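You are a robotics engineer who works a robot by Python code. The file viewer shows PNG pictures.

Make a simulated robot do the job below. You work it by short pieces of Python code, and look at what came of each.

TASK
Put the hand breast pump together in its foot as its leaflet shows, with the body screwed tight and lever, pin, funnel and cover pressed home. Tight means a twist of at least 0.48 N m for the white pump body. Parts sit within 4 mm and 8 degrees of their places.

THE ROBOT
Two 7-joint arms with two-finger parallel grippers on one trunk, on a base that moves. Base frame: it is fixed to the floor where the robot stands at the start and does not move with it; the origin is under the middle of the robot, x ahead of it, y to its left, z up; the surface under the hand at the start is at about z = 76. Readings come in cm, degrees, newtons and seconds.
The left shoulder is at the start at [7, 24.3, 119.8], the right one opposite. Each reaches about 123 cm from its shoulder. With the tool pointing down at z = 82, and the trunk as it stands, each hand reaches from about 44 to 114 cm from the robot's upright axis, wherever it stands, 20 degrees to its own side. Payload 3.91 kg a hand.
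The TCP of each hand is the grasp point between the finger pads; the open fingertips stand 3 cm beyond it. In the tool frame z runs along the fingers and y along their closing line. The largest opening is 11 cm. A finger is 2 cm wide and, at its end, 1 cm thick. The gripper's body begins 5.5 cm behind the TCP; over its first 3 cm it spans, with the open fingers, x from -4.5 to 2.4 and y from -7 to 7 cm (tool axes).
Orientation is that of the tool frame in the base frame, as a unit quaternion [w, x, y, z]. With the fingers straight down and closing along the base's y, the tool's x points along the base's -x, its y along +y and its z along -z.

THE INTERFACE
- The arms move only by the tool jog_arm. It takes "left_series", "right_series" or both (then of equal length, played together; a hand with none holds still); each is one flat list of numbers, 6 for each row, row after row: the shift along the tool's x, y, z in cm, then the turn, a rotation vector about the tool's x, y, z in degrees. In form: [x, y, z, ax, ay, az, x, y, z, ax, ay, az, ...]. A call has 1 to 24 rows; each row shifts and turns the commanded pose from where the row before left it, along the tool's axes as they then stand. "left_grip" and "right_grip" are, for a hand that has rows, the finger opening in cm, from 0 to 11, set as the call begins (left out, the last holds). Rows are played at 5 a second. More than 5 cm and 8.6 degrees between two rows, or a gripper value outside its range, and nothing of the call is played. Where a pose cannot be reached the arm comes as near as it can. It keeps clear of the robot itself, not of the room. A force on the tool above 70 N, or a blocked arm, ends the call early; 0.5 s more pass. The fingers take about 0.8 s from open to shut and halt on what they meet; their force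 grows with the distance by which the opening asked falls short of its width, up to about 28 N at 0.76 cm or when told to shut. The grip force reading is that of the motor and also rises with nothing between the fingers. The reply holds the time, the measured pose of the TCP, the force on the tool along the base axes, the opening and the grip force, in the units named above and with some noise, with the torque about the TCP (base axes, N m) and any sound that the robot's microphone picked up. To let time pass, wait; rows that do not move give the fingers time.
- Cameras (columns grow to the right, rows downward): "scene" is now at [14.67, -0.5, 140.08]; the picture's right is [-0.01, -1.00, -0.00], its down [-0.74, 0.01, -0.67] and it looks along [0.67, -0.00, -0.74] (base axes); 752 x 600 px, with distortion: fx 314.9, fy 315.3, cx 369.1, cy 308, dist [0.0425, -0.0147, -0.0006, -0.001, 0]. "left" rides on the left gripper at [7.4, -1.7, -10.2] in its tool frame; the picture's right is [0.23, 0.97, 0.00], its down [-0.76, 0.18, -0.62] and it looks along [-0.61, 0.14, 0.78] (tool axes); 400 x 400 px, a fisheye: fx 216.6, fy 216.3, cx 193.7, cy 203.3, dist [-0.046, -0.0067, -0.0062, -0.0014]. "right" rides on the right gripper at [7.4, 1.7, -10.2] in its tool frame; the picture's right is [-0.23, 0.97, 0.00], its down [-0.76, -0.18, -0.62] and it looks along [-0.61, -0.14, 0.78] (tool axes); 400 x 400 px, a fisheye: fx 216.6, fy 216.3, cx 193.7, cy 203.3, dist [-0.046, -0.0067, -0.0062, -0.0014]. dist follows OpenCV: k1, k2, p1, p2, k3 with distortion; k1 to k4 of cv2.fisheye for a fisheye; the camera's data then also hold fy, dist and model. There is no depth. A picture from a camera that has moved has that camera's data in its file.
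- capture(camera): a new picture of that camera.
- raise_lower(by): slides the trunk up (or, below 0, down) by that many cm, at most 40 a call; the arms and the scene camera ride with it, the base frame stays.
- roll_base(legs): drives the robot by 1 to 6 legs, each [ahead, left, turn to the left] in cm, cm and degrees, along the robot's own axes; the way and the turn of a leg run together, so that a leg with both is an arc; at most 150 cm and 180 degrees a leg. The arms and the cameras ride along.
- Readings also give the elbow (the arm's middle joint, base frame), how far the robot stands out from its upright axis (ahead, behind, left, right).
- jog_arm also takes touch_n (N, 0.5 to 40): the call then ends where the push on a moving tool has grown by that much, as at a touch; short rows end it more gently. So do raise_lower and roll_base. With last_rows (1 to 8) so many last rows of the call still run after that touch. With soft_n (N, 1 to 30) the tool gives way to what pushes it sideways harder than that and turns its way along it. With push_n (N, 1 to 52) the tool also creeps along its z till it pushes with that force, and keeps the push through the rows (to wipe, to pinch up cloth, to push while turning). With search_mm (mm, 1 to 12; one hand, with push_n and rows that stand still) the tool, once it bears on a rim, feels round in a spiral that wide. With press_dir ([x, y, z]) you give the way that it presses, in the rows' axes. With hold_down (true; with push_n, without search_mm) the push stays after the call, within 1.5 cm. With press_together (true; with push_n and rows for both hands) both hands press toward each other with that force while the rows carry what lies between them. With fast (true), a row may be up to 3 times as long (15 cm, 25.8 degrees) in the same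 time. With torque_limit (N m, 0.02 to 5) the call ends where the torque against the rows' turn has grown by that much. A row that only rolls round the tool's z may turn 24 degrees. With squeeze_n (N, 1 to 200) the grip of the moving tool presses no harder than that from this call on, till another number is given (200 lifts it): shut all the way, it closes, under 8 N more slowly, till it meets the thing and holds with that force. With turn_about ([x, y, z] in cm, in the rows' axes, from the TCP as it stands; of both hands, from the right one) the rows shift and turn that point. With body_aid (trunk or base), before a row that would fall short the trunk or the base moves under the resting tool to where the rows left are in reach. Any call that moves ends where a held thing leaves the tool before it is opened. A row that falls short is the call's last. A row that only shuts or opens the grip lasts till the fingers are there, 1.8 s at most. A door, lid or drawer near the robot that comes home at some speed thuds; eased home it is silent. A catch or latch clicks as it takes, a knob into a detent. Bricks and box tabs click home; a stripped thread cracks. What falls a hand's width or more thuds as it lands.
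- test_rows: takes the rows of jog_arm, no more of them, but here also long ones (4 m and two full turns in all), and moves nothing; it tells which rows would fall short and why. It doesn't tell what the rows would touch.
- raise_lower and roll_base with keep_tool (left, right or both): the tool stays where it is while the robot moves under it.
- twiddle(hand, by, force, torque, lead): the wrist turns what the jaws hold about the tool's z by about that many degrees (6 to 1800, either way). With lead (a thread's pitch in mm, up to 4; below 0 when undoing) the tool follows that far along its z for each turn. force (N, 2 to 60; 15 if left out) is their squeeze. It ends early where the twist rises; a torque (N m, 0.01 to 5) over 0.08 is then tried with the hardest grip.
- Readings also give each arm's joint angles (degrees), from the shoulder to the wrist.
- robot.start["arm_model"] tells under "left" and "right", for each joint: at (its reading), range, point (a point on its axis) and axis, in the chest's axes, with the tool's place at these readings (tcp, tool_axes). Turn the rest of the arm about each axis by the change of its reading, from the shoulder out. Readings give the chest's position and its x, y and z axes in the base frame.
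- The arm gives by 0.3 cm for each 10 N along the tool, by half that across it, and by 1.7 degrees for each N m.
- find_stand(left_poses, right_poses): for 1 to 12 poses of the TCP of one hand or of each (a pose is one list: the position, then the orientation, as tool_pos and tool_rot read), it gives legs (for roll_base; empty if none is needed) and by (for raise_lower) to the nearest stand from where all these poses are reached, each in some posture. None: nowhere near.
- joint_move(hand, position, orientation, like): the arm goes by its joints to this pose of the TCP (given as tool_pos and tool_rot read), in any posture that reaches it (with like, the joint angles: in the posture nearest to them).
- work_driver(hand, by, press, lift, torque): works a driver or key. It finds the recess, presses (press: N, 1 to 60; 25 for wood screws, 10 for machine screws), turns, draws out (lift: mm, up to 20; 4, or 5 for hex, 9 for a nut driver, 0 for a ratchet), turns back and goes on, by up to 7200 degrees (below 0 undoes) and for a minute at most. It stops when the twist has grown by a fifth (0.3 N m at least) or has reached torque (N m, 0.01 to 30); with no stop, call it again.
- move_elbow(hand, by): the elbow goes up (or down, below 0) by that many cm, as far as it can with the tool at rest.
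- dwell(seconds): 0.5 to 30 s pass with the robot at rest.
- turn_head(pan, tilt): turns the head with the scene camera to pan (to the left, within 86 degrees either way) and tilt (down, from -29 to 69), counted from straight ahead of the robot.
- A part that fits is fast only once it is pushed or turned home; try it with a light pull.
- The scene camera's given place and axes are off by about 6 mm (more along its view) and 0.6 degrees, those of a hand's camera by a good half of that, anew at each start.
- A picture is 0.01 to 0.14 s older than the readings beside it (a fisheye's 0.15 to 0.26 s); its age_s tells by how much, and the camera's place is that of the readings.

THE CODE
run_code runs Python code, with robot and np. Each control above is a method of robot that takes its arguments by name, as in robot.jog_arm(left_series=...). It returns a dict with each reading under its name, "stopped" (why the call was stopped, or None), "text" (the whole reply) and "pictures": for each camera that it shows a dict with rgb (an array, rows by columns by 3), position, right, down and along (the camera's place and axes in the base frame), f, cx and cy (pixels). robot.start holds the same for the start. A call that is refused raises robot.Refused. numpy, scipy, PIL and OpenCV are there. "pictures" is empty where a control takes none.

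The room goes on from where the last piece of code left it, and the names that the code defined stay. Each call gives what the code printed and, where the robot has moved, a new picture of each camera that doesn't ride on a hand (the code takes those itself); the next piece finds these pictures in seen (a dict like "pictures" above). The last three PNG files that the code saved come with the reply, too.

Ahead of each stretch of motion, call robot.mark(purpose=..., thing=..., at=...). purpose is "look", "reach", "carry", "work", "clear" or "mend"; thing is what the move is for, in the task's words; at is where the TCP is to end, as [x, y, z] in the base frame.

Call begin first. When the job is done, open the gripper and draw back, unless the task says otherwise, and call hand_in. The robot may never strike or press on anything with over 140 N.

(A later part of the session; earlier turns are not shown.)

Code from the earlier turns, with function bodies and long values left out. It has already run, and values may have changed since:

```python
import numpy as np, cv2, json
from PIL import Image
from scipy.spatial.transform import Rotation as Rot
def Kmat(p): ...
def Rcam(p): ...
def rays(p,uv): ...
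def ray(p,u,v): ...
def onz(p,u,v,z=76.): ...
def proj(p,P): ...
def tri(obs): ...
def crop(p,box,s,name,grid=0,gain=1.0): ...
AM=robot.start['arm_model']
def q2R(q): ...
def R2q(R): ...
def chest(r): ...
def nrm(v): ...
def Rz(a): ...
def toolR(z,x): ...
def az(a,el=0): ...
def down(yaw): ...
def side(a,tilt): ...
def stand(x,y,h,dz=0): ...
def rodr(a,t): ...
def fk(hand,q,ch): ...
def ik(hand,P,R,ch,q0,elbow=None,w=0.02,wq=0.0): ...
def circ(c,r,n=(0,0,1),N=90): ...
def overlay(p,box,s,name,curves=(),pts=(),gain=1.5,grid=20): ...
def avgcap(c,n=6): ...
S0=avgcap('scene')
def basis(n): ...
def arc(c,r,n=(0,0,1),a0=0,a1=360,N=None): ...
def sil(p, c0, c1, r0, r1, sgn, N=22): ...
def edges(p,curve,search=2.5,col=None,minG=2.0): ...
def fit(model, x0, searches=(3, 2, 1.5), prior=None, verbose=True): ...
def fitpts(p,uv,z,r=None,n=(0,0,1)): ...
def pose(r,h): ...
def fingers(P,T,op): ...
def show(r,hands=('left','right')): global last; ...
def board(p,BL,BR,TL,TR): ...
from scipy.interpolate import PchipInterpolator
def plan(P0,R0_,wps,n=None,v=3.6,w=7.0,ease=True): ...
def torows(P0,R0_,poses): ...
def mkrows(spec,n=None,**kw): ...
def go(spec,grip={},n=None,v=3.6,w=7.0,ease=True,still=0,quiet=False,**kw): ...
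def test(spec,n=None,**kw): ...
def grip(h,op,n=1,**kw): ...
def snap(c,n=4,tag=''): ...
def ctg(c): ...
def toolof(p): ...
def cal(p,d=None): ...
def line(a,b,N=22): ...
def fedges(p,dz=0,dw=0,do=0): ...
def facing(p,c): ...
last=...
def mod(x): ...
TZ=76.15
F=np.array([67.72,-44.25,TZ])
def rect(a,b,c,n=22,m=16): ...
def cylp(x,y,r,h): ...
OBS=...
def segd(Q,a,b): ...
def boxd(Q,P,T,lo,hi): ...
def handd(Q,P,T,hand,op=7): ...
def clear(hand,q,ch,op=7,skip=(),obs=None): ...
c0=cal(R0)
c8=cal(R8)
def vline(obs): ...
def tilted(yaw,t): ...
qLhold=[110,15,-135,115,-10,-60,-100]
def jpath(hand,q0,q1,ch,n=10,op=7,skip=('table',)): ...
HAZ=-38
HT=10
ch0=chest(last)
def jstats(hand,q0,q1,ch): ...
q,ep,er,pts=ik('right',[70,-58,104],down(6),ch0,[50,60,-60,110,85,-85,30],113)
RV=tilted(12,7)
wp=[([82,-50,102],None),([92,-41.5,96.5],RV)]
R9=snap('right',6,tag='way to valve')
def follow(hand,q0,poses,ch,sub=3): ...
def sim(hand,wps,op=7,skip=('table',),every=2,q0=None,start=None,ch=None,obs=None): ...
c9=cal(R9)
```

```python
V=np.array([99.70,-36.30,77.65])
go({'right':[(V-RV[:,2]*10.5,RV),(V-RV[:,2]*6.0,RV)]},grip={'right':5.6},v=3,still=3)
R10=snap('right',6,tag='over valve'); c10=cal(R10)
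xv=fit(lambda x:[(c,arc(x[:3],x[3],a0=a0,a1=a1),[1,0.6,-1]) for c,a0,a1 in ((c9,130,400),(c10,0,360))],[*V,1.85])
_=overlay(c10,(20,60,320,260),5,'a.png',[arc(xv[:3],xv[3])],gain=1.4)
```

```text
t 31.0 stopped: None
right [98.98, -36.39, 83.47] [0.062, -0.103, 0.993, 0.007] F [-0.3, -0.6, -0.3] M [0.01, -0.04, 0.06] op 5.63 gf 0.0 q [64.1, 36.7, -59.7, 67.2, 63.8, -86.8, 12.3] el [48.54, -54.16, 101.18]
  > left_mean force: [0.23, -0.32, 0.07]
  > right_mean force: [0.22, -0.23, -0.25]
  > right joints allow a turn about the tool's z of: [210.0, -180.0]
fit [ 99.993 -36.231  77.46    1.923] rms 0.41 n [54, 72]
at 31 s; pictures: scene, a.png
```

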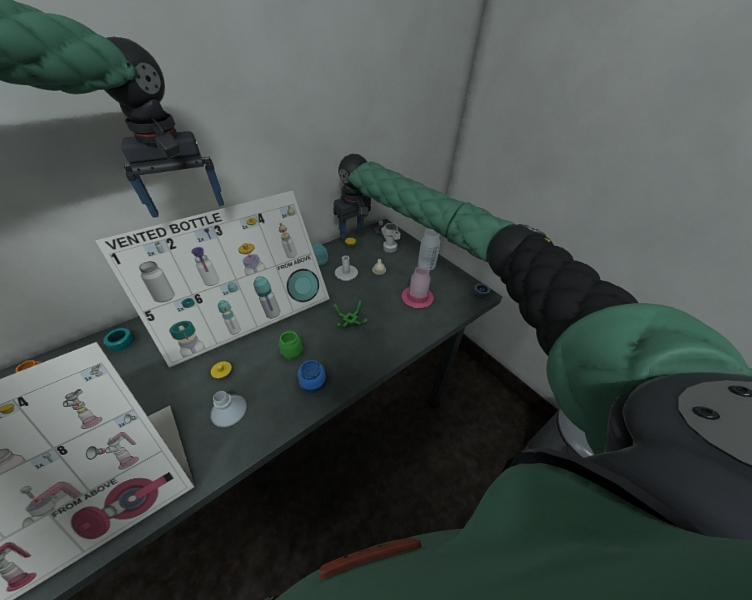

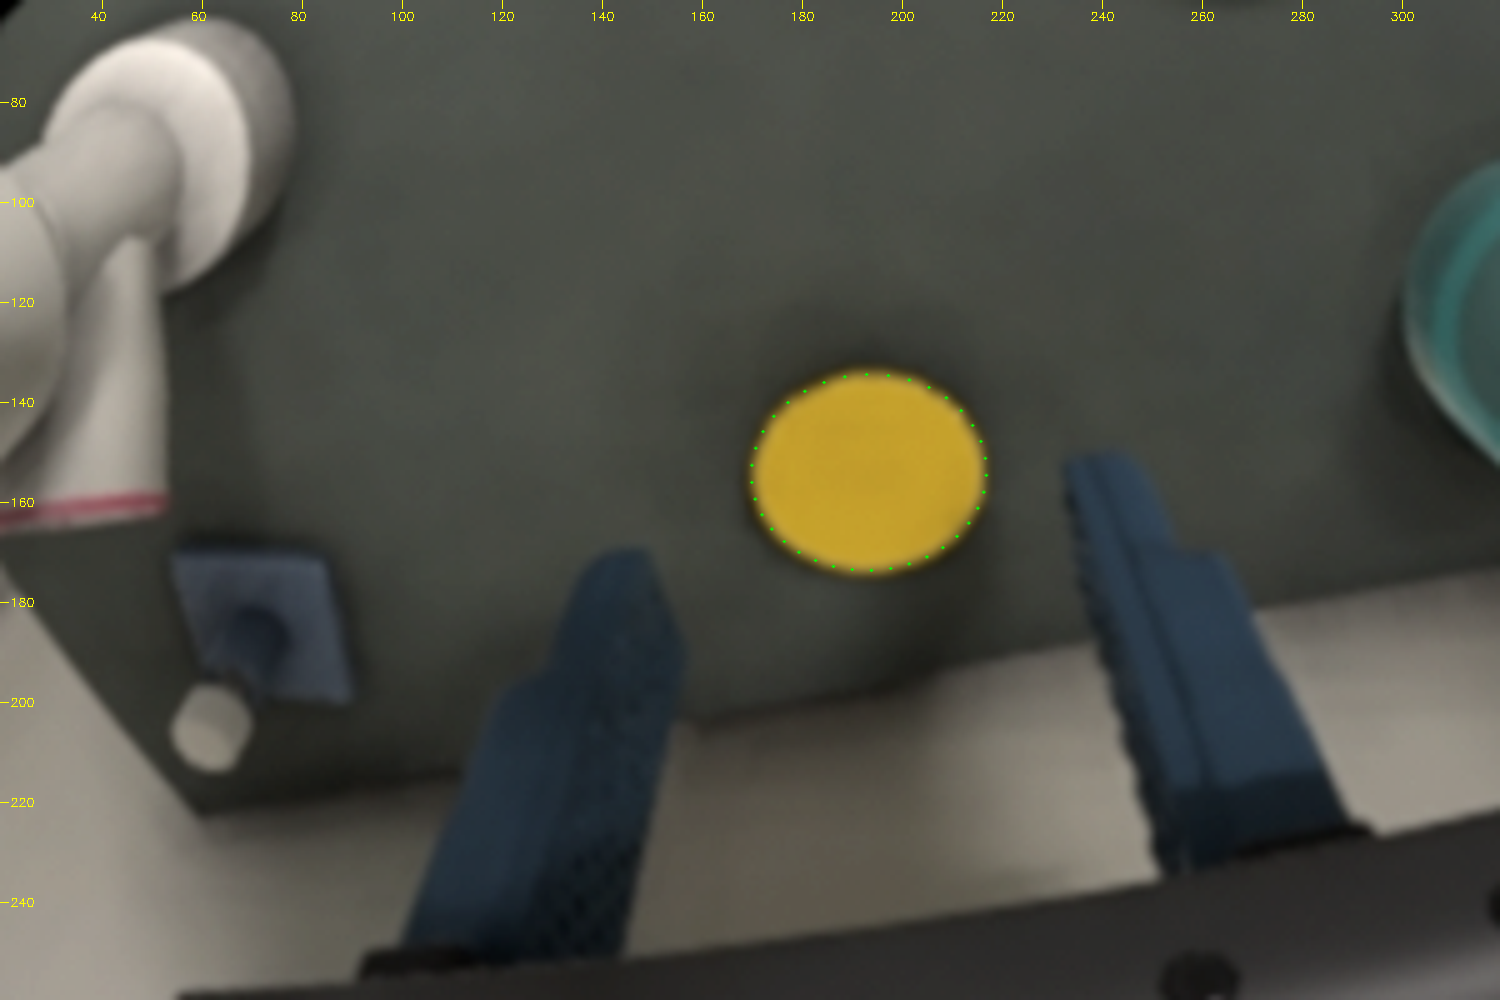

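```python
V=np.array([99.92,-36.24,77.55])
go({'right':[(V-RV[:,2]*2.3,RV)]},v=1.6,still=2)
R11=snap('right',6,tag='at valve')
grip('right',0,squeeze_n=10)
R12=snap('right',6,tag='valve held')
_=Image.fromarray(np.hstack([crop(R11,(110,120,290,260),5,None,10,1.7),crop(R12,(110,120,290,260),5,None,10,1.7)])).save('a.png')
```

```text
t 32.3 stopped: None
right [99.55, -36.34, 79.82] [0.062, -0.103, 0.993, 0.007] F [-0.9, 0.6, -0.1] M [-0.01, 0.01, -0.01] op 5.63 gf 0.0 q [62.6, 35.3, -59.8, 64.3, 62.8, -84.3, 11.0] el [48.5, -52.47, 100.05]
  > left_mean force: [0.01, 0.53, -0.01]
  > right_mean force: [-0.19, -0.35, -0.04]
  > right joints allow a turn about the tool's z of: [170.0, -180.0]
t 34.4 stopped: None
right [99.6, -36.3, 79.81] [0.059, -0.104, 0.993, 0.006] F [-0.2, -0.3, 0.4] M [0.01, 0.02, 0.0] op 3.62 gf 8.5 q [62.8, 35.1, -59.8, 64.0, 62.8, -84.6, 10.6] el [48.76, -52.46, 100.02]
  > left_mean force: [0.0, -0.06, 0.01]
  > right_mean force: [-0.05, -0.12, -0.07]
  > right joints allow a turn about the tool's z of: [170.0, -180.0]
at 34 s; pictures: scene, a.png
```

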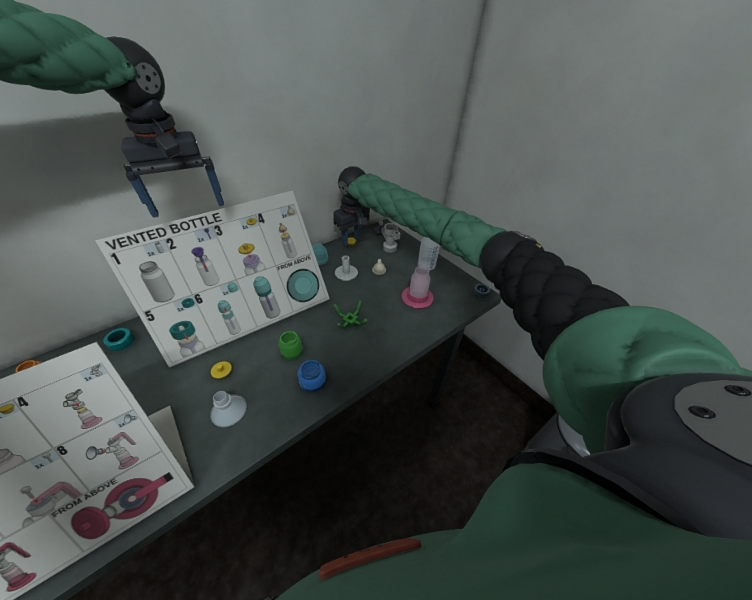

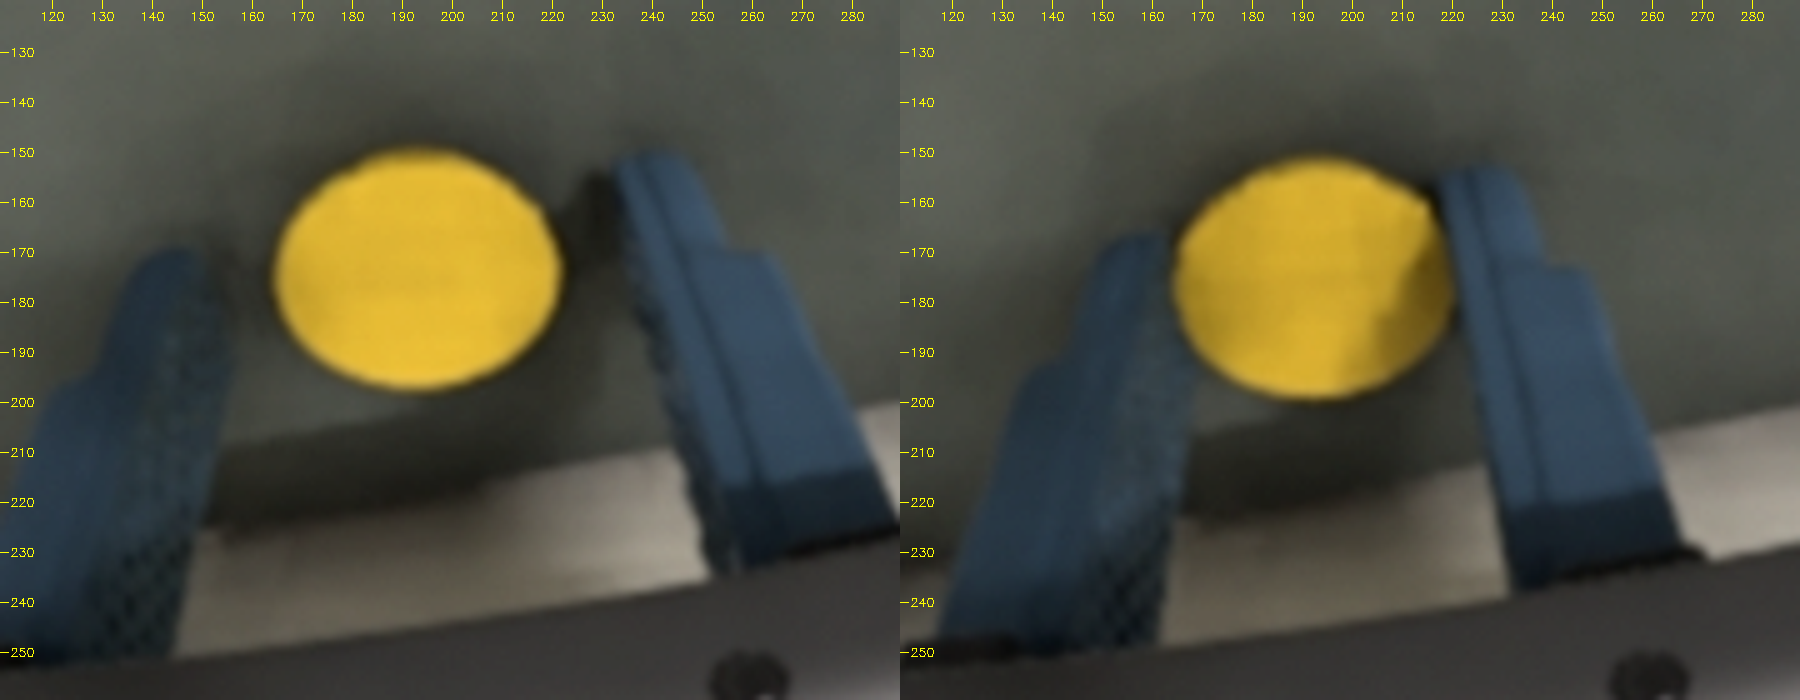

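```python
c12=cal(R12)
xv=fit(lambda x:[(c12,arc([x[0],x[1],77.55],x[2],a0=a0,a1=a0+120),[1,0.6,-1]) for a0 in (-48,132)],[99.92,-36.24,1.88])
P,T=toolof(R12); vt=T.T@(np.array([xv[0],xv[1],77.55])-P); print('valve in tool',vt.round(2))
N=np.array([67.72,-44.15,85.9])
tgt=N+[0,0,3.2]-RV@vt
wp=[(P-RV[:,2]*5,RV),([90,-38.5,92.5],None),([75,-42.5,93.3],None),(tgt,None)]
sim('right',wp,op=3.6,every=3)
robot.mark(purpose='carry',thing='yellow valve',at=[float(v) for v in (N+[0,0,0.2]-RV@vt).round(1)])
go({'right':wp},still=4)
R13=snap('right',6,tag='valve over neck'); c13=cal(R13)
P,T=toolof(R13)
_=overlay(c13,(120,50,270,220),7,'a.png',[arc(N,1.88),arc(F+[0,0.1,.3],4.54),arc(P+T@vt,1.88)],gain=1.5,grid=10)
```

```text
fit [100.049 -36.282   1.938] rms 0.51 n [24, 24]
valve in tool [-0.06  0.01  2.32]
   0 [100. -36.  81.] [ 64.  34. -60.  62.  63. -85.  10.] err 0.0 el [ 50. -52. 100.] [(2.9, 'backwall', 'hand'), (4.7, 'tealcap', 'hand')]
   3 [ 95. -37.  90.] [ 65.  41. -58.  75.  66. -92.  15.] err 0.0 el [ 47. -57. 103.] [(6.5, 'whitestem', 'hand'), (7.5, 'backwall', 'hand')]
   6 [ 85. -40.  93.] [ 61.  51. -55.  91.  69. -94.  21.] err 0.0 el [ 40. -64. 103.] [(7.7, 'whitestem', 'hand'), (8.8, 'teat', 'hand')]
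   9 [ 75. -42.  93.] [ 55.  62. -53. 106.  73. -93.  25.] err 0.0 el [ 32. -70. 105.] [(6.3, 'bottle', 'hand'), (7.5, 'clearbottle', 'hand')]
   12 [ 67. -44.  91.] [ 50.  70. -53. 115.  75. -88.  28.] err 0.0 el [ 25. -74. 107.] [(2.3, 'bottle', 'hand'), (9.4, 'clearbottle', 'hand')]
t 37.9 stopped: None
right [67.33, -44.27, 91.62] [0.059, -0.104, 0.993, 0.006] F [-0.2, -1.2, -0.2] M [0.0, 0.03, 0.03] op 3.62 gf 7.6 q [50.2, 70.9, -52.5, 116.5, 75.1, -88.5, 28.9] el [24.18, -74.33, 107.66]
  > left_mean force: [-0.1, -0.13, -0.09]
  > right_mean force: [-0.09, -0.14, -0.14]
  > right joints allow a turn about the tool's z of: [140.0, -200.0]
at 38 s; pictures: scene, a.png
```

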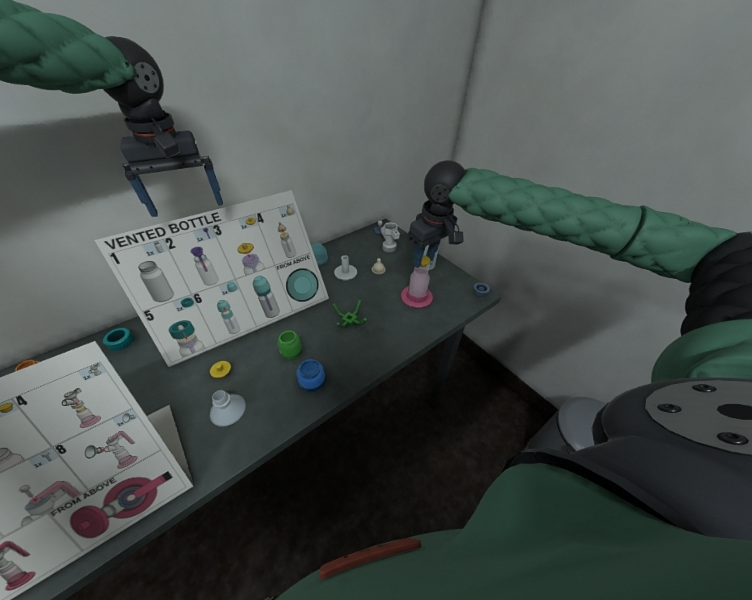

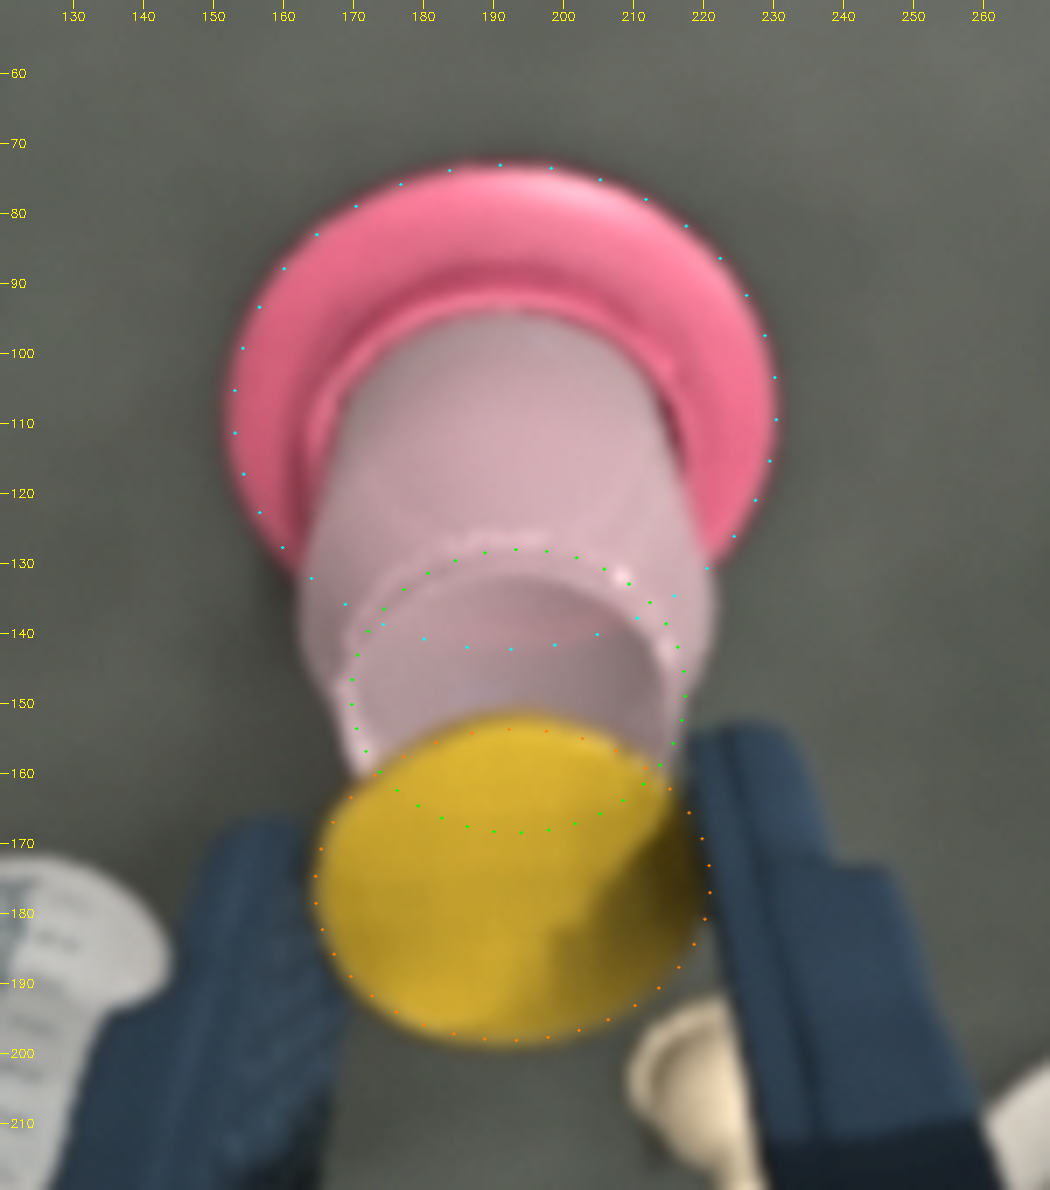

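```python
a=facing(c13,N)
xn=fit(lambda x:[(c13,arc([x[0],x[1],85.9],x[2],a0=a-100,a1=a+100))],[67.78,-44.22,1.72],searches=(1.2,1.0,0.8))
xs=fit(lambda x:[(c13,sil(c13,[x[0],x[1],80],[x[0],x[1],83],x[2],x[2],s)) for s in (-1,1)]+[(c13,arc([x[0],x[1],TZ+.3],4.54,a0=a-110,a1=a+110))],[67.72,-44.2,2.6],searches=(2,1.2,1.0))
Pm,_=pose(last,'right'); off=Pm-P; print('reading minus camera-derived',off.round(2))
N=np.array([(xn[0]+xs[0])/2,(xn[1]+xs[1])/2,85.9]); print(N)
tgt=N+[0,0,0.8]-RV@vt+off
r=go({'right':[(tgt,RV)]},n=5,touch_n=3,still=1)
R14=snap('right',6,tag='valve at neck')
_=crop(R14,(120,70,270,230),5,'a.png',10,1.5)
```

```text
fit [ 67.926 -44.304   1.816] rms 0.34 n [28]
fit [ 67.773 -44.246   2.549] rms 0.28 n [22, 22, 43]
reading minus camera-derived [-0.24  0.1   0.  ]
[ 67.84949199 -44.27516369  85.9       ]
t 39.9 stopped: stopped in row 6 (right hand): the force on the tool changed by as much as was asked; the commanded pose now lies on the row's line, as far along as the tool got
right [67.11, -44.36, 89.09] [0.065, -0.105, 0.992, 0.01] F [-1.0, -0.3, 0.1] M [0.02, 0.01, 0.0] op 3.62 gf 8.7 q [48.2, 71.1, -53.0, 116.3, 73.5, -85.7, 28.8] el [23.87, -74.76, 107.39]
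  > right joints allow a turn about the tool's z of: [140.0, -200.0]
  > stopped in row 6 (right hand): the force on the tool changed by as much as was asked; the commanded pose now lies on the row's line, as far along as the tool got
at 40 s; pictures: scene, a.png
```

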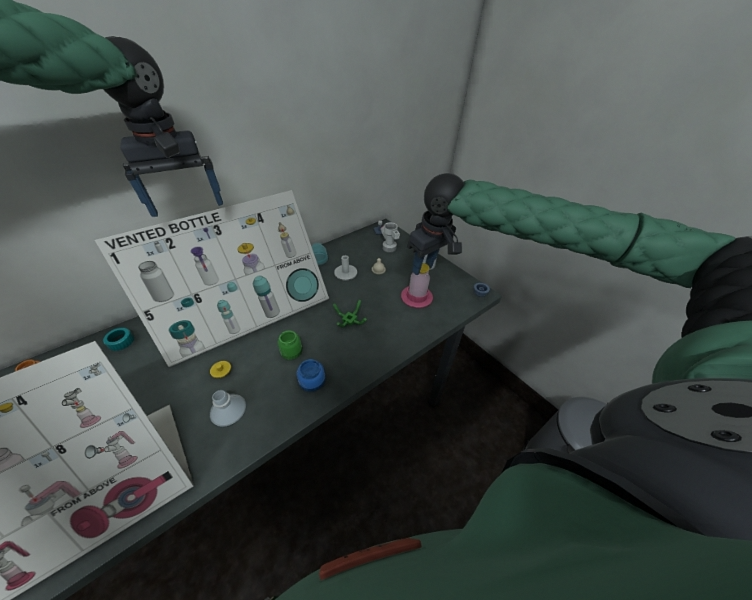

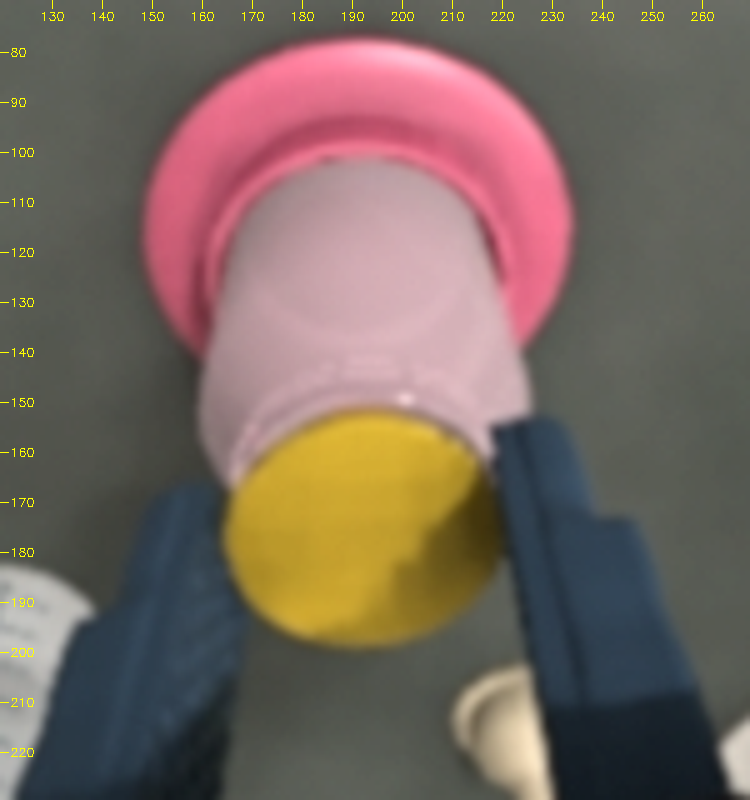

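```python
def nudge(h,d,n=2,**kw):
    P,T=pose(last,h); return go({h:[(P+np.array(d,float),T)]},n=n,ease=False,**kw)
Pc,Tc=toolof(R14); print('valve by camera',(Pc+Tc@vt).round(2),'neck',N.round(2))
nudge('right',[0.15,0.0,0.04],n=1,still=1)
robot.mark(purpose='clear',thing='yellow valve',at=[69,-44,96])
grip('right',5.6)
P,T=pose(last,'right')
go({'right':[(P+[0,0,3.5],RV),([69.5,-44.5,96.5],down(6))]},v=3,still=3)
R15=snap('right',6,tag='valve in'); c15=cal(R15)
_=overlay(c15,(130,40,260,170),8,'a.png',[arc(N+[0,0,0.3],1.85),arc(F+[0,0.1,.3],4.54)],gain=1.5,grid=10)
```

```text
valve by camera [ 67.7  -44.34  86.85] neck [ 67.85 -44.28  85.9 ]
t 40.3 stopped: None
right [67.44, -44.2, 89.12] [0.065, -0.105, 0.992, 0.009] F [0.1, -0.7, 1.2] M [0.02, 0.0, 0.0] op 3.62 gf 8.2 q [48.3, 70.8, -53.0, 116.2, 73.4, -85.9, 28.8] el [23.82, -74.23, 107.46]
  > right joints allow a turn about the tool's z of: [140.0, -200.0]
t 40.9 stopped: None
right [67.28, -44.34, 89.12] [0.064, -0.105, 0.992, 0.01] F [0.6, 0.5, 0.6] M [0.03, 0.03, -0.01] op 5.63 gf 0.1 q [48.3, 70.9, -53.0, 116.1, 73.5, -85.8, 28.7] el [23.8, -74.28, 107.16]
  > left_mean force: [-0.27, 0.03, -0.1]
  > right_mean force: [-0.39, -0.07, -0.16]
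  > right joints allow a turn about the tool's z of: [140.0, -200.0]
t 42.8 stopped: None
right [69.66, -44.3, 96.5] [0.002, -0.05, 0.999, -0.002] F [0.0, -0.3, -0.8] M [-0.01, 0.02, -0.03] op 5.63 gf 0.0 q [55.6, 66.4, -51.1, 111.8, 79.4, -100.7, 33.9] el [28.45, -72.6, 107.39]
  > left_mean force: [-0.13, -0.32, -0.1]
  > right_mean force: [0.3, 0.01, 0.25]
  > right joints allow a turn about the tool's z of: [140.0, -200.0]
at 43 s; pictures: scene, a.png
```

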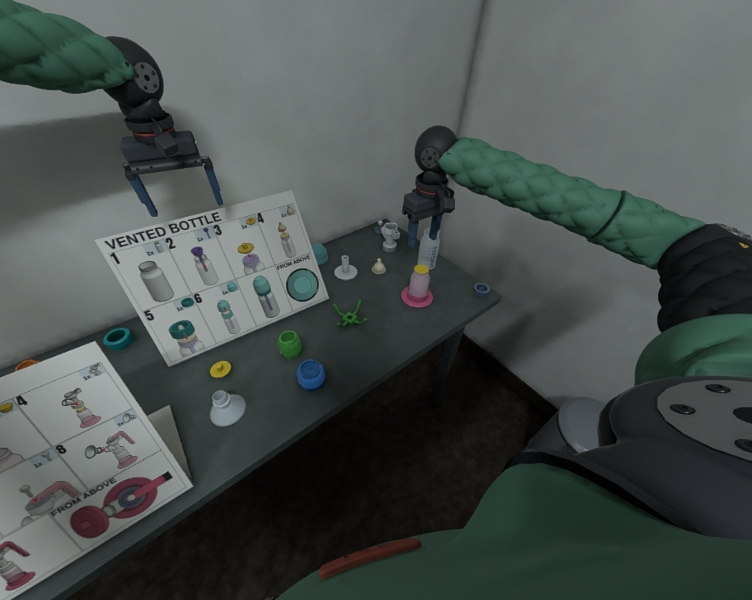

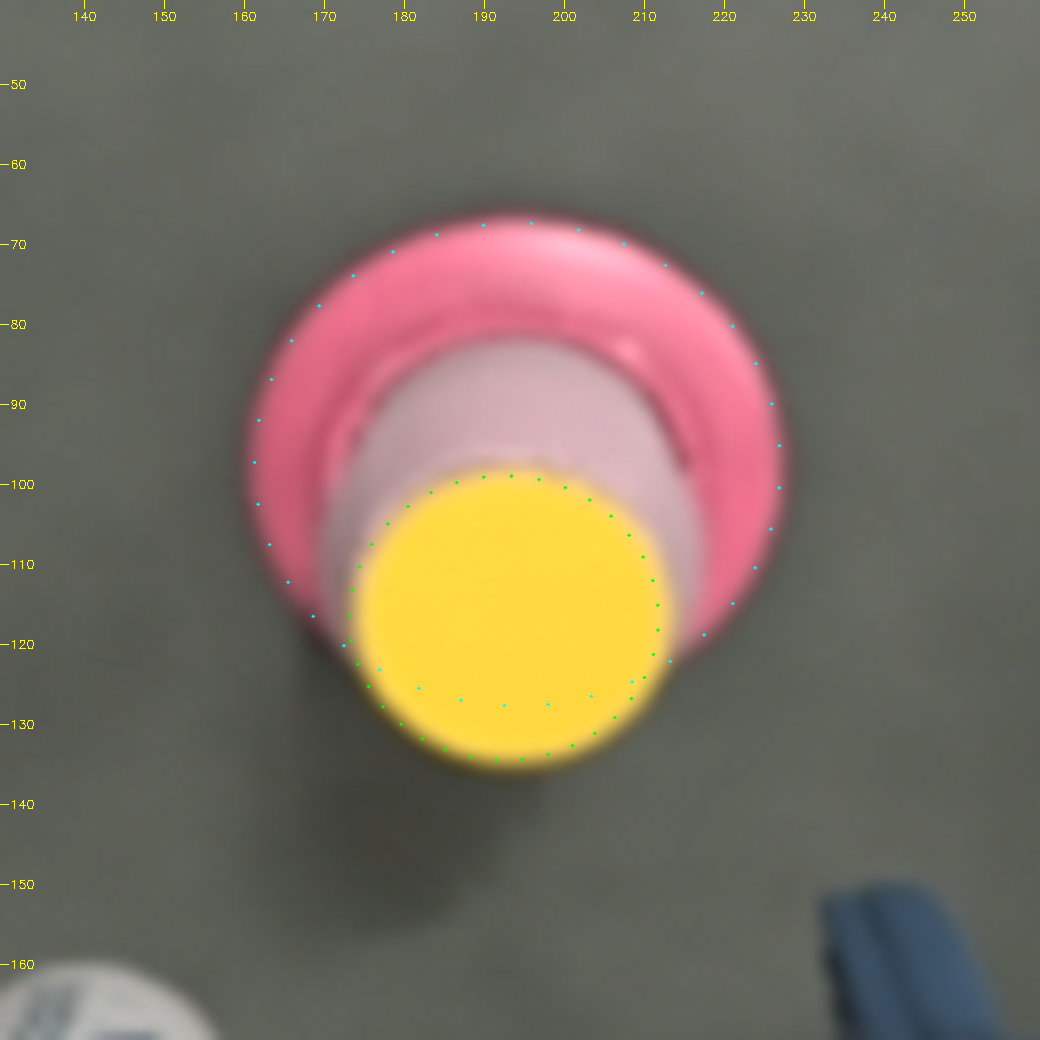

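```python
BODY=np.array([92.3,-47.75,TZ]); OBS['body']=np.vstack([cylp(92.3,-47.75,2.4,8.3),[[88,-47.7,84.4],[97,-47.7,82]]])
qr=sim('right',[([80,-46,98.5],down(3)),([91.5,-47.75,93],down(0))],op=6.5,every=3)
ch1=stand(3,-14,-6)
Pl,Tl=pose(last,'left'); Pl1=np.array([3,-14,0])+Rz(-6.1)@(Pl-[.19,.19,0]); Tl1=Rz(-6.1)@Tl
print(Pl1)
pre=F+[0,0,6.2]-10.5*az(HAZ)+[0,0,3.5]
for mid in [toolR(az(-70,-65),az(-95)),toolR(az(-20,-60),az(-100)),toolR(az(-90,-50),az(-110))]:
    print('mid'); ql=sim('left',[([70,-20,108],mid),([59,-31,96],side(HAZ-5,28)),(pre,side(HAZ,HT+3))],op=8,start=(Pl1,Tl1),ch=ch1,every=3)
```

```text
0 [ 71. -45.  97.] [  57.   64.  -51.  108.   79. -101.   33.] err 0.0 el [ 30. -72. 107.] [(7.8, 'clearbottle', 'hand'), (8.0, 'bottle', 'hand')]
   3 [ 80. -46.  98.] [  62.   57.  -52.   95.   76. -104.   28.] err 0.0 el [ 36. -68. 106.] [(5.8, 'clearbottle', 'hand'), (12.6, 'bottle', 'hand')]
   6 [ 88. -47.  96.] [  65.   50.  -55.   81.   71. -102.   23.] err 0.0 el [ 42. -64. 105.] [(5.9, 'clearbottle', 'hand'), (8.8, 'body', 'hand')]
   8 [ 92. -48.  93.] [  66.   46.  -56.   73.   69. -100.   20.] err 0.0 el [ 44. -61. 105.] [(5.8, 'body', 'hand'), (8.5, 'clearbottle', 'hand')]
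[ 85.66333113 -17.99677206 109.62      ]
mid
   0 [ 85. -18. 110.] [ 123.   21. -129.   91.  124.  -67.   55.] err 0.0 el [ 58.  21. 146.] [(7.0, 'ventleaf', 'hand'), (10.3, 'backwall', 'hand')]
   3 [ 82. -18. 110.] [ 126.   23. -131.   97.  128.  -60.   74.] err 0.0 el [ 57.  23. 147.] [(10.7, 'ventleaf', 'hand'), (14.1, 'backwall', 'hand')]
   6 [ 78. -18. 109.] [ 129.   24. -133.  103.  131.  -51.   94.] err 0.0 el [ 55.  24. 149.] [(12.3, 'ventleaf', 'hand'), (15.8, 'backwall', 'hand')]
   9 [ 75. -19. 109.] [ 133.   24. -138.  110.  133.  -40.  115.] err 0.0 el [ 53.  25. 152.] [(13.9, 'ventleaf', 'hand'), (18.6, 'backwall', 'hand')]
   12 [ 71. -20. 108.] [ 139.   20. -144.  117.  135.  -26.  136.] err 0.0 el [ 50.  22. 157.] [(15.8, 'ventleaf', 'hand'), (22.9, 'backwall', 'hand')]
   15 [ 67. -21. 107.] [ 140.   21. -145.  124.  125.  -12.  162.] err 0.4 el [ 49.  22. 157.] [(18.4, 'ventleaf', 'hand'), (22.8, 'spider', 'hand')]
   18 [ 62. -25. 103.] [ 135.   19. -145.  127.  136.    6.  163.] err 1.6 el [ 52.  21. 154.] [(20.7, 'spider', 'hand'), (20.8, 'ventleaf', 'hand')]
   21 [ 59. -29.  98.] [ 122.   19. -145.  129.  136.   34.  161.] err 2.1 el [ 59.  20. 144.] [(14.4, 'spider', 'hand'), (15.0, 'bottle', 'hand')]
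   24 [ 59. -35.  91.] [ 110.   15. -145.  127.  136.   57.  153.] err 4.8 el [ 64.  16. 135.] [(7.8, 'spider', 'hand'), (8.7, 'bluejar', 'hand')]
   26 [ 59. -38.  86.] [ 110.   15. -145.  126.  136.   57.  153.] err 9.9 el [ 64.  16. 135.] [(7.9, 'spider', 'hand'), (8.6, 'bluejar', 'hand')]
mid
   0 [ 85. -18. 110.] [ 123.   21. -129.   91.  123.  -66.   55.] err 0.0 el [ 58.  21. 146.] [(7.0, 'ventleaf', 'hand'), (10.4, 'backwall', 'hand')]
   3 [ 81. -18. 110.] [ 128.   22. -132.  100.  122.  -55.   78.] err 0.0 el [ 56.  23. 149.] [(10.9, 'ventleaf', 'hand'), (16.0, 'backwall', 'hand')]
   6 [ 78. -19. 109.] [ 134.   21. -138.  109.  118.  -42.  104.] err 0.0 el [ 53.  22. 153.] [(12.7, 'ventleaf', 'hand'), (18.4, 'backwall', 'hand')]
   9 [ 74. -19. 109.] [ 141.   16. -144.  116.  110.  -30.  135.] err 0.0 el [ 49.  18. 158.] [(14.4, 'ventleaf', 'hand'), (21.5, 'backwall', 'hand')]
   12 [ 71. -20. 108.] [ 143.   13. -145.  120.  101.  -29.  164.] err 0.5 el [ 47.  16. 160.] [(16.3, 'ventleaf', 'hand'), (23.1, 'spider', 'hand')]
   15 [ 68. -21. 107.] [ 143.   15. -145.  122.  115.  -22.  164.] err 1.6 el [ 47.  18. 160.] [(18.3, 'ventleaf', 'hand'), (23.3, 'spider', 'hand')]
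   18 [ 64. -24. 104.] [ 140.   16. -145.  125.  129.   -7.  164.] err 2.3 el [ 49.  18. 158.] [(20.5, 'ventleaf', 'hand'), (22.4, 'spider', 'hand')]
   21 [ 60. -27. 101.] [ 130.   18. -145.  129.  140.   19.  158.] err 2.0 el [ 55.  20. 151.] [(18.2, 'spider', 'hand'), (18.4, 'bottle', 'hand')]
   24 [ 59. -31.  96.] [ 114.   17. -145.  130.  140.   52.  153.] err 2.3 el [ 62.  17. 139.] [(10.3, 'spider', 'hand'), (12.0, 'bluejar', 'hand')]
   27 [ 59. -37.  87.] [ 112.   15. -145.  128.  140.   56.  152.] err 9.4 el [ 63.  16. 137.] [(9.3, 'spider', 'hand'), (10.6, 'bluejar', 'hand')]
   28 [ 59. -38.  86.] [ 112.   15. -145.  128.  140.   56.  152.] err 11.0 el [ 63.  16. 137.] [(9.3, 'spider', 'hand'), (10.6, 'bluejar', 'hand')]
mid
   0 [ 85. -18. 110.] [ 123.   21. -129.   91.  124.  -67.   54.] err 0.0 el [ 58.  21. 146.] [(7.1, 'ventleaf', 'hand'), (10.2, 'backwall', 'hand')]
   3 [ 81. -18. 109.] [ 124.   25. -128.   97.  131.  -61.   69.] err 0.0 el [ 57.  25. 146.] [(11.8, 'ventleaf', 'hand'), (13.3, 'backwall', 'hand')]
   6 [ 77. -19. 109.] [ 125.   29. -129.  104.  136.  -51.   85.] err 0.0 el [ 56.  29. 145.] [(14.3, 'ventleaf', 'hand'), (15.9, 'backwall', 'hand')]
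   9 [ 73. -19. 109.] [ 126.   32. -131.  111.  140.  -38.  100.] err 0.0 el [ 54.  31. 146.] [(15.5, 'ventleaf', 'hand'), (18.6, 'backwall', 'hand')]
   12 [ 69. -20. 108.] [ 130.   33. -136.  119.  142.  -20.  115.] err 0.0 el [ 53.  32. 147.] [(17.3, 'ventleaf', 'hand'), (22.8, 'backwall', 'hand')]
   15 [ 65. -22. 106.] [ 133.   28. -143.  127.  147.    3.  127.] err 0.2 el [ 52.  28. 151.] [(20.1, 'ventleaf', 'hand'), (21.7, 'spider', 'hand')]
   18 [ 61. -26. 102.] [ 127.   25. -143.  132.  147.   24.  138.] err 0.8 el [ 56.  25. 147.] [(19.8, 'spider', 'hand'), (20.4, 'bottle', 'hand')]
   21 [ 59. -30.  98.] [ 116.   19. -143.  133.  147.   49.  145.] err 1.6 el [ 61.  20. 140.] [(13.1, 'spider', 'hand'), (14.2, 'bluejar', 'hand')]
   24 [ 59. -35.  90.] [ 116.   19. -143.  132.  147.   49.  145.] err 8.9 el [ 61.  20. 140.] [(13.2, 'spider', 'hand'), (14.4, 'bluejar', 'hand')]
   26 [ 59. -38.  86.] [ 105.   19. -143.  126.  147.   49.  145.] err 9.6 el [ 64.  19. 130.] [(2.8, 'spider', 'hand'), (6.0, 'bluejar', 'hand')]
at 43 s; pictures: none, as the robot has not moved
```

```python
def blend(hand,q0,q1,ch,Pfun,K=8):
    return [(Pfun(t),fk(hand,np.array(q0)*(1-t)+np.array(q1)*t,ch)[1]) for t in np.linspace(0,1,K+1)[1:]]
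qa,ep,er,pts=ik('left',pre,side(HAZ,HT+3),ch1,qLhold,118); print(qa.round(0),pre)
pf=PchipInterpolator([0,0.4,0.75,1],[Pl1,[73,-20,106],[63,-30,96],pre])
wl=blend('left',last['left_joint angles'],qa,ch1,pf)
ql=sim('left',wl+[(F+[0,0,6.2]-1.2*az(HAZ),side(HAZ,HT))],op=8,start=(Pl1,Tl1),ch=ch1,every=2)
```

```text
[  91.    9. -129.  123.  -13.  -81.  -59.] [ 59.44588709 -37.78555451  85.85      ]
   0 [ 85. -18. 110.] [ 123.   20. -129.   91.  122.  -68.   51.] err 0.0 el [ 58.  20. 146.] [(6.7, 'ventleaf', 'hand'), (10.0, 'backwall', 'hand')]
   2 [ 83. -18. 109.] [ 125.   19. -130.   95.  117.  -69.   44.] err 0.0 el [ 58.  19. 148.] [(7.6, 'ventleaf', 'hand'), (11.8, 'backwall', 'hand')]
   4 [ 81. -18. 109.] [ 127.   17. -131.   99.  112.  -69.   38.] err 0.0 el [ 57.  18. 149.] [(8.5, 'ventleaf', 'hand'), (13.8, 'backwall', 'hand')]
   6 [ 79. -19. 109.] [ 128.   16. -131.  102.  106.  -69.   32.] err 0.0 el [ 56.  17. 150.] [(9.5, 'ventleaf', 'hand'), (16.1, 'backwall', 'hand')]
   8 [ 78. -19. 108.] [ 129.   15. -132.  106.  101.  -69.   26.] err 0.0 el [ 56.  15. 151.] [(10.5, 'ventleaf', 'hand'), (18.4, 'backwall', 'hand')]
   10 [ 76. -19. 107.] [ 130.   13. -133.  110.   95.  -68.   20.] err 0.0 el [ 55.  14. 152.] [(11.8, 'ventleaf', 'hand'), (20.1, 'backwall', 'hand')]
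   12 [ 74. -20. 106.] [ 132.   11. -134.  114.   88.  -67.   15.] err 0.0 el [ 55.  12. 153.] [(13.1, 'ventleaf', 'hand'), (20.4, 'spider', 'hand')]
   14 [ 72. -21. 105.] [ 132.    9. -135.  118.   82.  -66.   11.] err 0.0 el [ 54.  10. 154.] [(14.7, 'ventleaf', 'hand'), (19.3, 'spider', 'hand')]
   16 [ 70. -22. 104.] [ 133.    6. -136.  122.   74.  -65.    7.] err 0.0 el [ 54.   8. 155.] [(16.2, 'ventleaf', 'hand'), (18.2, 'spider', 'hand')]
   18 [ 68. -23. 102.] [ 133.    2. -137.  125.   66.  -65.    5.] err 0.0 el [ 53.   5. 155.] [(16.8, 'spider', 'hand'), (18.3, 'ventleaf', 'hand')]
   20 [ 66. -26. 100.] [ 132.   -2. -138.  126.   57.  -65.    3.] err 0.0 el [ 53.   0. 154.] [(15.1, 'spider', 'hand'), (18.4, 'bottle', 'hand')]
   22 [ 64. -28.  98.] [ 131.   -7. -140.  128.   48.  -67.    1.] err 0.0 el [ 53.  -4. 153.] [(13.3, 'spider', 'hand'), (14.5, 'bottle', 'hand')]
   24 [ 63. -30.  96.] [ 130.  -11. -142.  129.   38.  -69.   -0.] err 0.0 el [ 53.  -8. 151.] [(11.0, 'bottle', 'hand'), (11.2, 'spider', 'hand')]
   26 [ 62. -32.  93.] [ 127.  -15. -144.  128.   27.  -74.   -3.] err 0.0 el [ 53. -12. 148.] [(8.1, 'bottle', 'hand'), (9.3, 'spider', 'hand')]
   28 [ 61. -35.  90.] [ 119.  -14. -145.  127.   15.  -80.  -14.] err 0.0 el [ 57. -10. 142.] [(6.1, 'bottle', 'hand'), (7.9, 'spider', 'hand')]
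   30 [ 60. -37.  87.] [ 110.  -10. -145.  124.    1.  -85.  -28.] err 0.0 el [ 62.  -8. 135.] [(5.6, 'bottle', 'hand'), (6.5, 'spider', 'hand')]
   32 [ 62. -40.  84.] [ 105.  -10. -145.  117.   -4.  -84.  -33.] err 0.0 el [ 63.  -8. 130.] [(2.8, 'bottle', 'hand'), (5.7, 'spider', 'hand')]
   34 [ 67. -44.  82.] [ 102.  -10. -145.  109.   -6.  -79.  -33.] err 0.0 el [ 63.  -8. 128.] [(1.3, 'bottle', 'hand'), (5.0, 'spider', 'hand')]
at 43 s; pictures: none, as the robot has not moved
```

```python
for Pe,tl in (([56,-30,103],20),([54,-33,100],20),([58,-30,106],30)):
    qa,ep,er,pts=ik('left',Pe,side(HAZ,tl),ch1,qLhold,122); print(Pe,qa.round(0),round(ep,1),pts[3].round(0),np.round(jstats('left',np.array(last['left_joint angles']),qa,ch1),1))
    jpath('left',last['left_joint angles'],qa,ch1,n=6,op=11)
    sim('left',[(pre,side(HAZ,HT+2)),(F+[0,0,6.2]-1.2*az(HAZ),side(HAZ,HT))],op=8,q0=qa,start=(np.array(Pe,float),side(HAZ,tl)),ch=ch1,every=5)
```

```text
[56, -30, 103] [  94.   26. -109.  141.    7.  -80.  -79.] 0.0 [ 64.  24. 122.] [10.8  6.5 40.7]
  0.0 [ 85. -18. 111.] z [ 0.01 -0.   -1.  ] el [ 58.  21. 147.] [(7.8, 'ventleaf', 'hand'), (10.5, 'backwall', 'hand')]
  0.2 [ 81. -18. 104.] z [ 0.14  0.14 -0.98] el [ 60.  22. 143.] [(4.5, 'ventleaf', 'hand'), (13.3, 'backwall', 'hand')]
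  0.3 [ 78. -19. 100.] z [ 0.33  0.17 -0.93] el [ 61.  22. 139.] [(4.6, 'ventleaf', 'hand'), (13.7, 'spider', 'hand')]
  0.5 [ 74. -21.  97.] z [ 0.52  0.08 -0.85] el [ 63.  22. 135.] [(8.6, 'ventleaf', 'hand'), (10.7, 'spider', 'hand')]
  0.7 [ 69. -25.  97.] z [ 0.67 -0.11 -0.74] el [ 64.  23. 130.] [(10.8, 'spider', 'hand'), (14.4, 'greenjar', 'hand')]
  0.8 [ 63. -28.  99.] z [ 0.74 -0.35 -0.57] el [ 64.  23. 126.] [(13.9, 'bottle', 'hand'), (14.4, 'spider', 'hand')]
  1.0 [ 56. -30. 103.] z [ 0.74 -0.58 -0.34] el [ 64.  24. 122.] [(11.4, 'pumpleaf', 'upper'), (19.8, 'bottle', 'hand')]
   0 [ 56. -30. 101.] [  92.   25. -110.  140.    4.  -80.  -79.] err 0.0 el [ 65.  23. 121.] [(10.1, 'pumpleaf', 'upper'), (18.4, 'bottle', 'hand')]
   5 [ 59. -37.  87.] [  80.   17. -118.  124.  -17.  -78.  -73.] err 0.0 el [ 65.  16. 109.] [(1.4, 'pumpleaf', 'upper'), (6.3, 'bottle', 'hand')]
   9 [ 67. -44.  82.] [  78.   12. -117.  109.  -20.  -70.  -69.] err 0.0 el [ 65.  12. 107.] [(1.3, 'bottle', 'hand'), (3.3, 'pumpleaf', 'upper')]
[54, -33, 100] [  94.   19. -113.  139.    5.  -83.  -74.] 0.0 [ 66.  18. 122.] [11.1  5.4 44.3]
  0.0 [ 85. -18. 111.] z [ 0.01 -0.   -1.  ] el [ 58.  21. 147.] [(7.8, 'ventleaf', 'hand'), (10.5, 'backwall', 'hand')]
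  0.2 [ 81. -18. 104.] z [ 0.15  0.17 -0.97] el [ 60.  21. 143.] [(4.3, 'ventleaf', 'hand'), (13.4, 'backwall', 'hand')]
  0.3 [ 78. -19.  99.] z [ 0.34  0.22 -0.91] el [ 62.  20. 139.] [(4.4, 'ventleaf', 'hand'), (12.6, 'spider', 'hand')]
  0.5 [ 74. -22.  96.] z [ 0.54  0.13 -0.83] el [ 63.  19. 135.] [(8.6, 'ventleaf', 'hand'), (9.3, 'spider', 'hand')]
  0.7 [ 69. -26.  95.] z [ 0.69 -0.07 -0.72] el [ 64.  19. 131.] [(9.4, 'spider', 'hand'), (12.6, 'bottle', 'hand')]
  0.8 [ 62. -30.  96.] z [ 0.76 -0.33 -0.56] el [ 65.  18. 126.] [(10.9, 'bottle', 'hand'), (11.7, 'spider', 'hand')]
  1.0 [ 54. -33. 100.] z [ 0.74 -0.58 -0.34] el [ 66.  18. 122.] [(11.9, 'pumpleaf', 'upper'), (18.0, 'bottle', 'hand')]
   0 [ 54. -33.  98.] [  93.   19. -114.  138.    2.  -84.  -74.] err 0.0 el [ 66.  18. 121.] [(10.8, 'pumpleaf', 'upper'), (16.4, 'bottle', 'hand')]
   5 [ 61. -39.  85.] [  82.   14. -122.  120.  -18.  -78.  -67.] err 0.0 el [ 66.  13. 111.] [(4.6, 'bottle', 'hand'), (4.7, 'pumpleaf', 'upper')]
   8 [ 67. -44.  82.] [  81.   10. -121.  109.  -19.  -72.  -65.] err 0.0 el [ 66.  10. 110.] [(1.3, 'bottle', 'hand'), (5.0, 'spider', 'hand')]
[58, -30, 106] [ 93.  28. -99. 139.  26. -76. -89.] 0.0 [ 64.  26. 122.] [ 8.9  6.4 36.1]
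  0.0 [ 85. -18. 111.] z [ 0.01 -0.   -1.  ] el [ 58.  21. 147.] [(7.8, 'ventleaf', 'hand'), (10.5, 'backwall', 'hand')]
  0.2 [ 81. -19. 105.] z [ 0.11  0.09 -0.99] el [ 60.  22. 143.] [(5.4, 'ventleaf', 'hand'), (13.8, 'backwall', 'hand')]
  0.3 [ 77. -21. 102.] z [ 0.25  0.1  -0.96] el [ 61.  23. 139.] [(6.5, 'ventleaf', 'hand'), (16.4, 'spider', 'hand')]
  0.5 [ 73. -23. 100.] z [ 0.4   0.01 -0.91] el [ 62.  23. 135.] [(11.5, 'ventleaf', 'hand'), (14.2, 'spider', 'hand')]
  0.7 [ 68. -26. 100.] z [ 0.54 -0.14 -0.83] el [ 63.  24. 130.] [(14.3, 'spider', 'hand'), (16.5, 'bottle', 'hand')]
  0.8 [ 63. -28. 102.] z [ 0.64 -0.34 -0.7 ] el [ 64.  25. 126.] [(14.9, 'pumpleaf', 'upper'), (16.4, 'bottle', 'hand')]
  1.0 [ 58. -30. 106.] z [ 0.68 -0.53 -0.5 ] el [ 64.  26. 122.] [(11.4, 'pumpleaf', 'upper'), (20.5, 'backwall', 'upper')]
   0 [ 58. -30. 104.] [  92.   28. -100.  138.   22.  -77.  -89.] err 0.0 el [ 64.  26. 120.] [(10.0, 'pumpleaf', 'upper'), (19.6, 'bottle', 'hand')]
   5 [ 59. -36.  88.] [  76.   21. -111.  127.  -14.  -76.  -81.] err 0.0 el [ 64.  20. 106.] [(-2.9, 'pumpleaf', 'upper'), (7.0, 'bottle', 'hand')]
   10 [ 67. -44.  82.] [  72.   14. -111.  109.  -22.  -68.  -75.] err 0.0 el [ 63.  14. 102.] [(-0.2, 'pumpleaf', 'upper'), (1.3, 'bottle', 'hand')]
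at 43 s; pictures: none, as the robot has not moved
```

```python
robot.mark(purpose='reach',thing='white pump body',at=[92.3,-47.75,83.8])
go({'right':[([80,-46,98.5],down(3)),([92.0,-47.75,93],down(0))]},grip={'right':6.5},still=3)
R16=snap('right',6,tag='over body, before drive')
r=robot.roll_base(legs=[[3.5,-13.9,-6]],keep_tool='right'); show(r); print(r['robot x, y, heading'],r['chest position'],r['stands out'])
r=robot.dwell(seconds=0.5); show(r,('right',))
R17=snap('right',6,tag='over body, after drive'); S4=snap('scene',6)
im=[overlay(cal(p),(90,30,300,230),4,None,[arc(BODY+[0,0,8.1],2.1),arc(BODY,2.4)],[[88.44,-47.73,84.43]],gain=1.3) for p in (R16,R17)]
Image.fromarray(np.hstack(im)).save('a.png')
```

```text
t 45.3 stopped: None
right [92.03, -48.03, 92.97] [0.0, -0.002, 1.0, 0.001] F [-0.1, 0.8, 1.1] M [0.01, 0.0, 0.0] op 6.54 gf 0.1 q [65.7, 47.2, -55.6, 74.6, 69.5, -100.0, 20.3] el [43.36, -61.66, 104.97]
  > left_mean force: [-0.19, 0.56, -0.2]
  > right_mean force: [0.29, -0.25, 0.04]
  > right joints allow a turn about the tool's z of: [160.0, -190.0]
t 48.9 stopped: None
left [85.72, -17.28, 109.76] [-0.001, 0.051, 0.999, 0.001] F [0.4, -0.5, -0.4] M [0.0, 0.01, -0.04] op 11.03 gf 0.1 q [124.5, 21.0, -128.7, 92.2, 123.3, -67.5, 53.4] el [57.19, 21.89, 146.62]
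right [92.0, -47.42, 92.91] [-0.002, -0.005, 1.0, 0.0] F [0.4, 0.3, -0.3] M [0.01, -0.04, -0.01] op 6.54 gf 0.1 q [67.0, 34.0, -58.8, 80.3, 67.4, -103.1, 31.9] el [47.7, -70.57, 102.72]
[2.94, -13.81, -5.9] [4.04, -14.09, 119.18] [98.6, 27.0, 50.4, 62.0]
t 49.4 stopped: None
right [92.02, -47.45, 92.87] [-0.002, -0.005, 1.0, 0.0] F [-0.1, -0.3, 0.3] M [0.01, 0.03, -0.01] op 6.54 gf 0.0 q [67.0, 34.0, -58.8, 80.2, 67.4, -103.1, 31.9] el [48.03, -70.48, 102.89]
  > left_mean force: [-0.12, 0.02, -0.1]
  > right_mean force: [0.04, -0.32, -0.57]
at 49 s; pictures: scene, a.png
```

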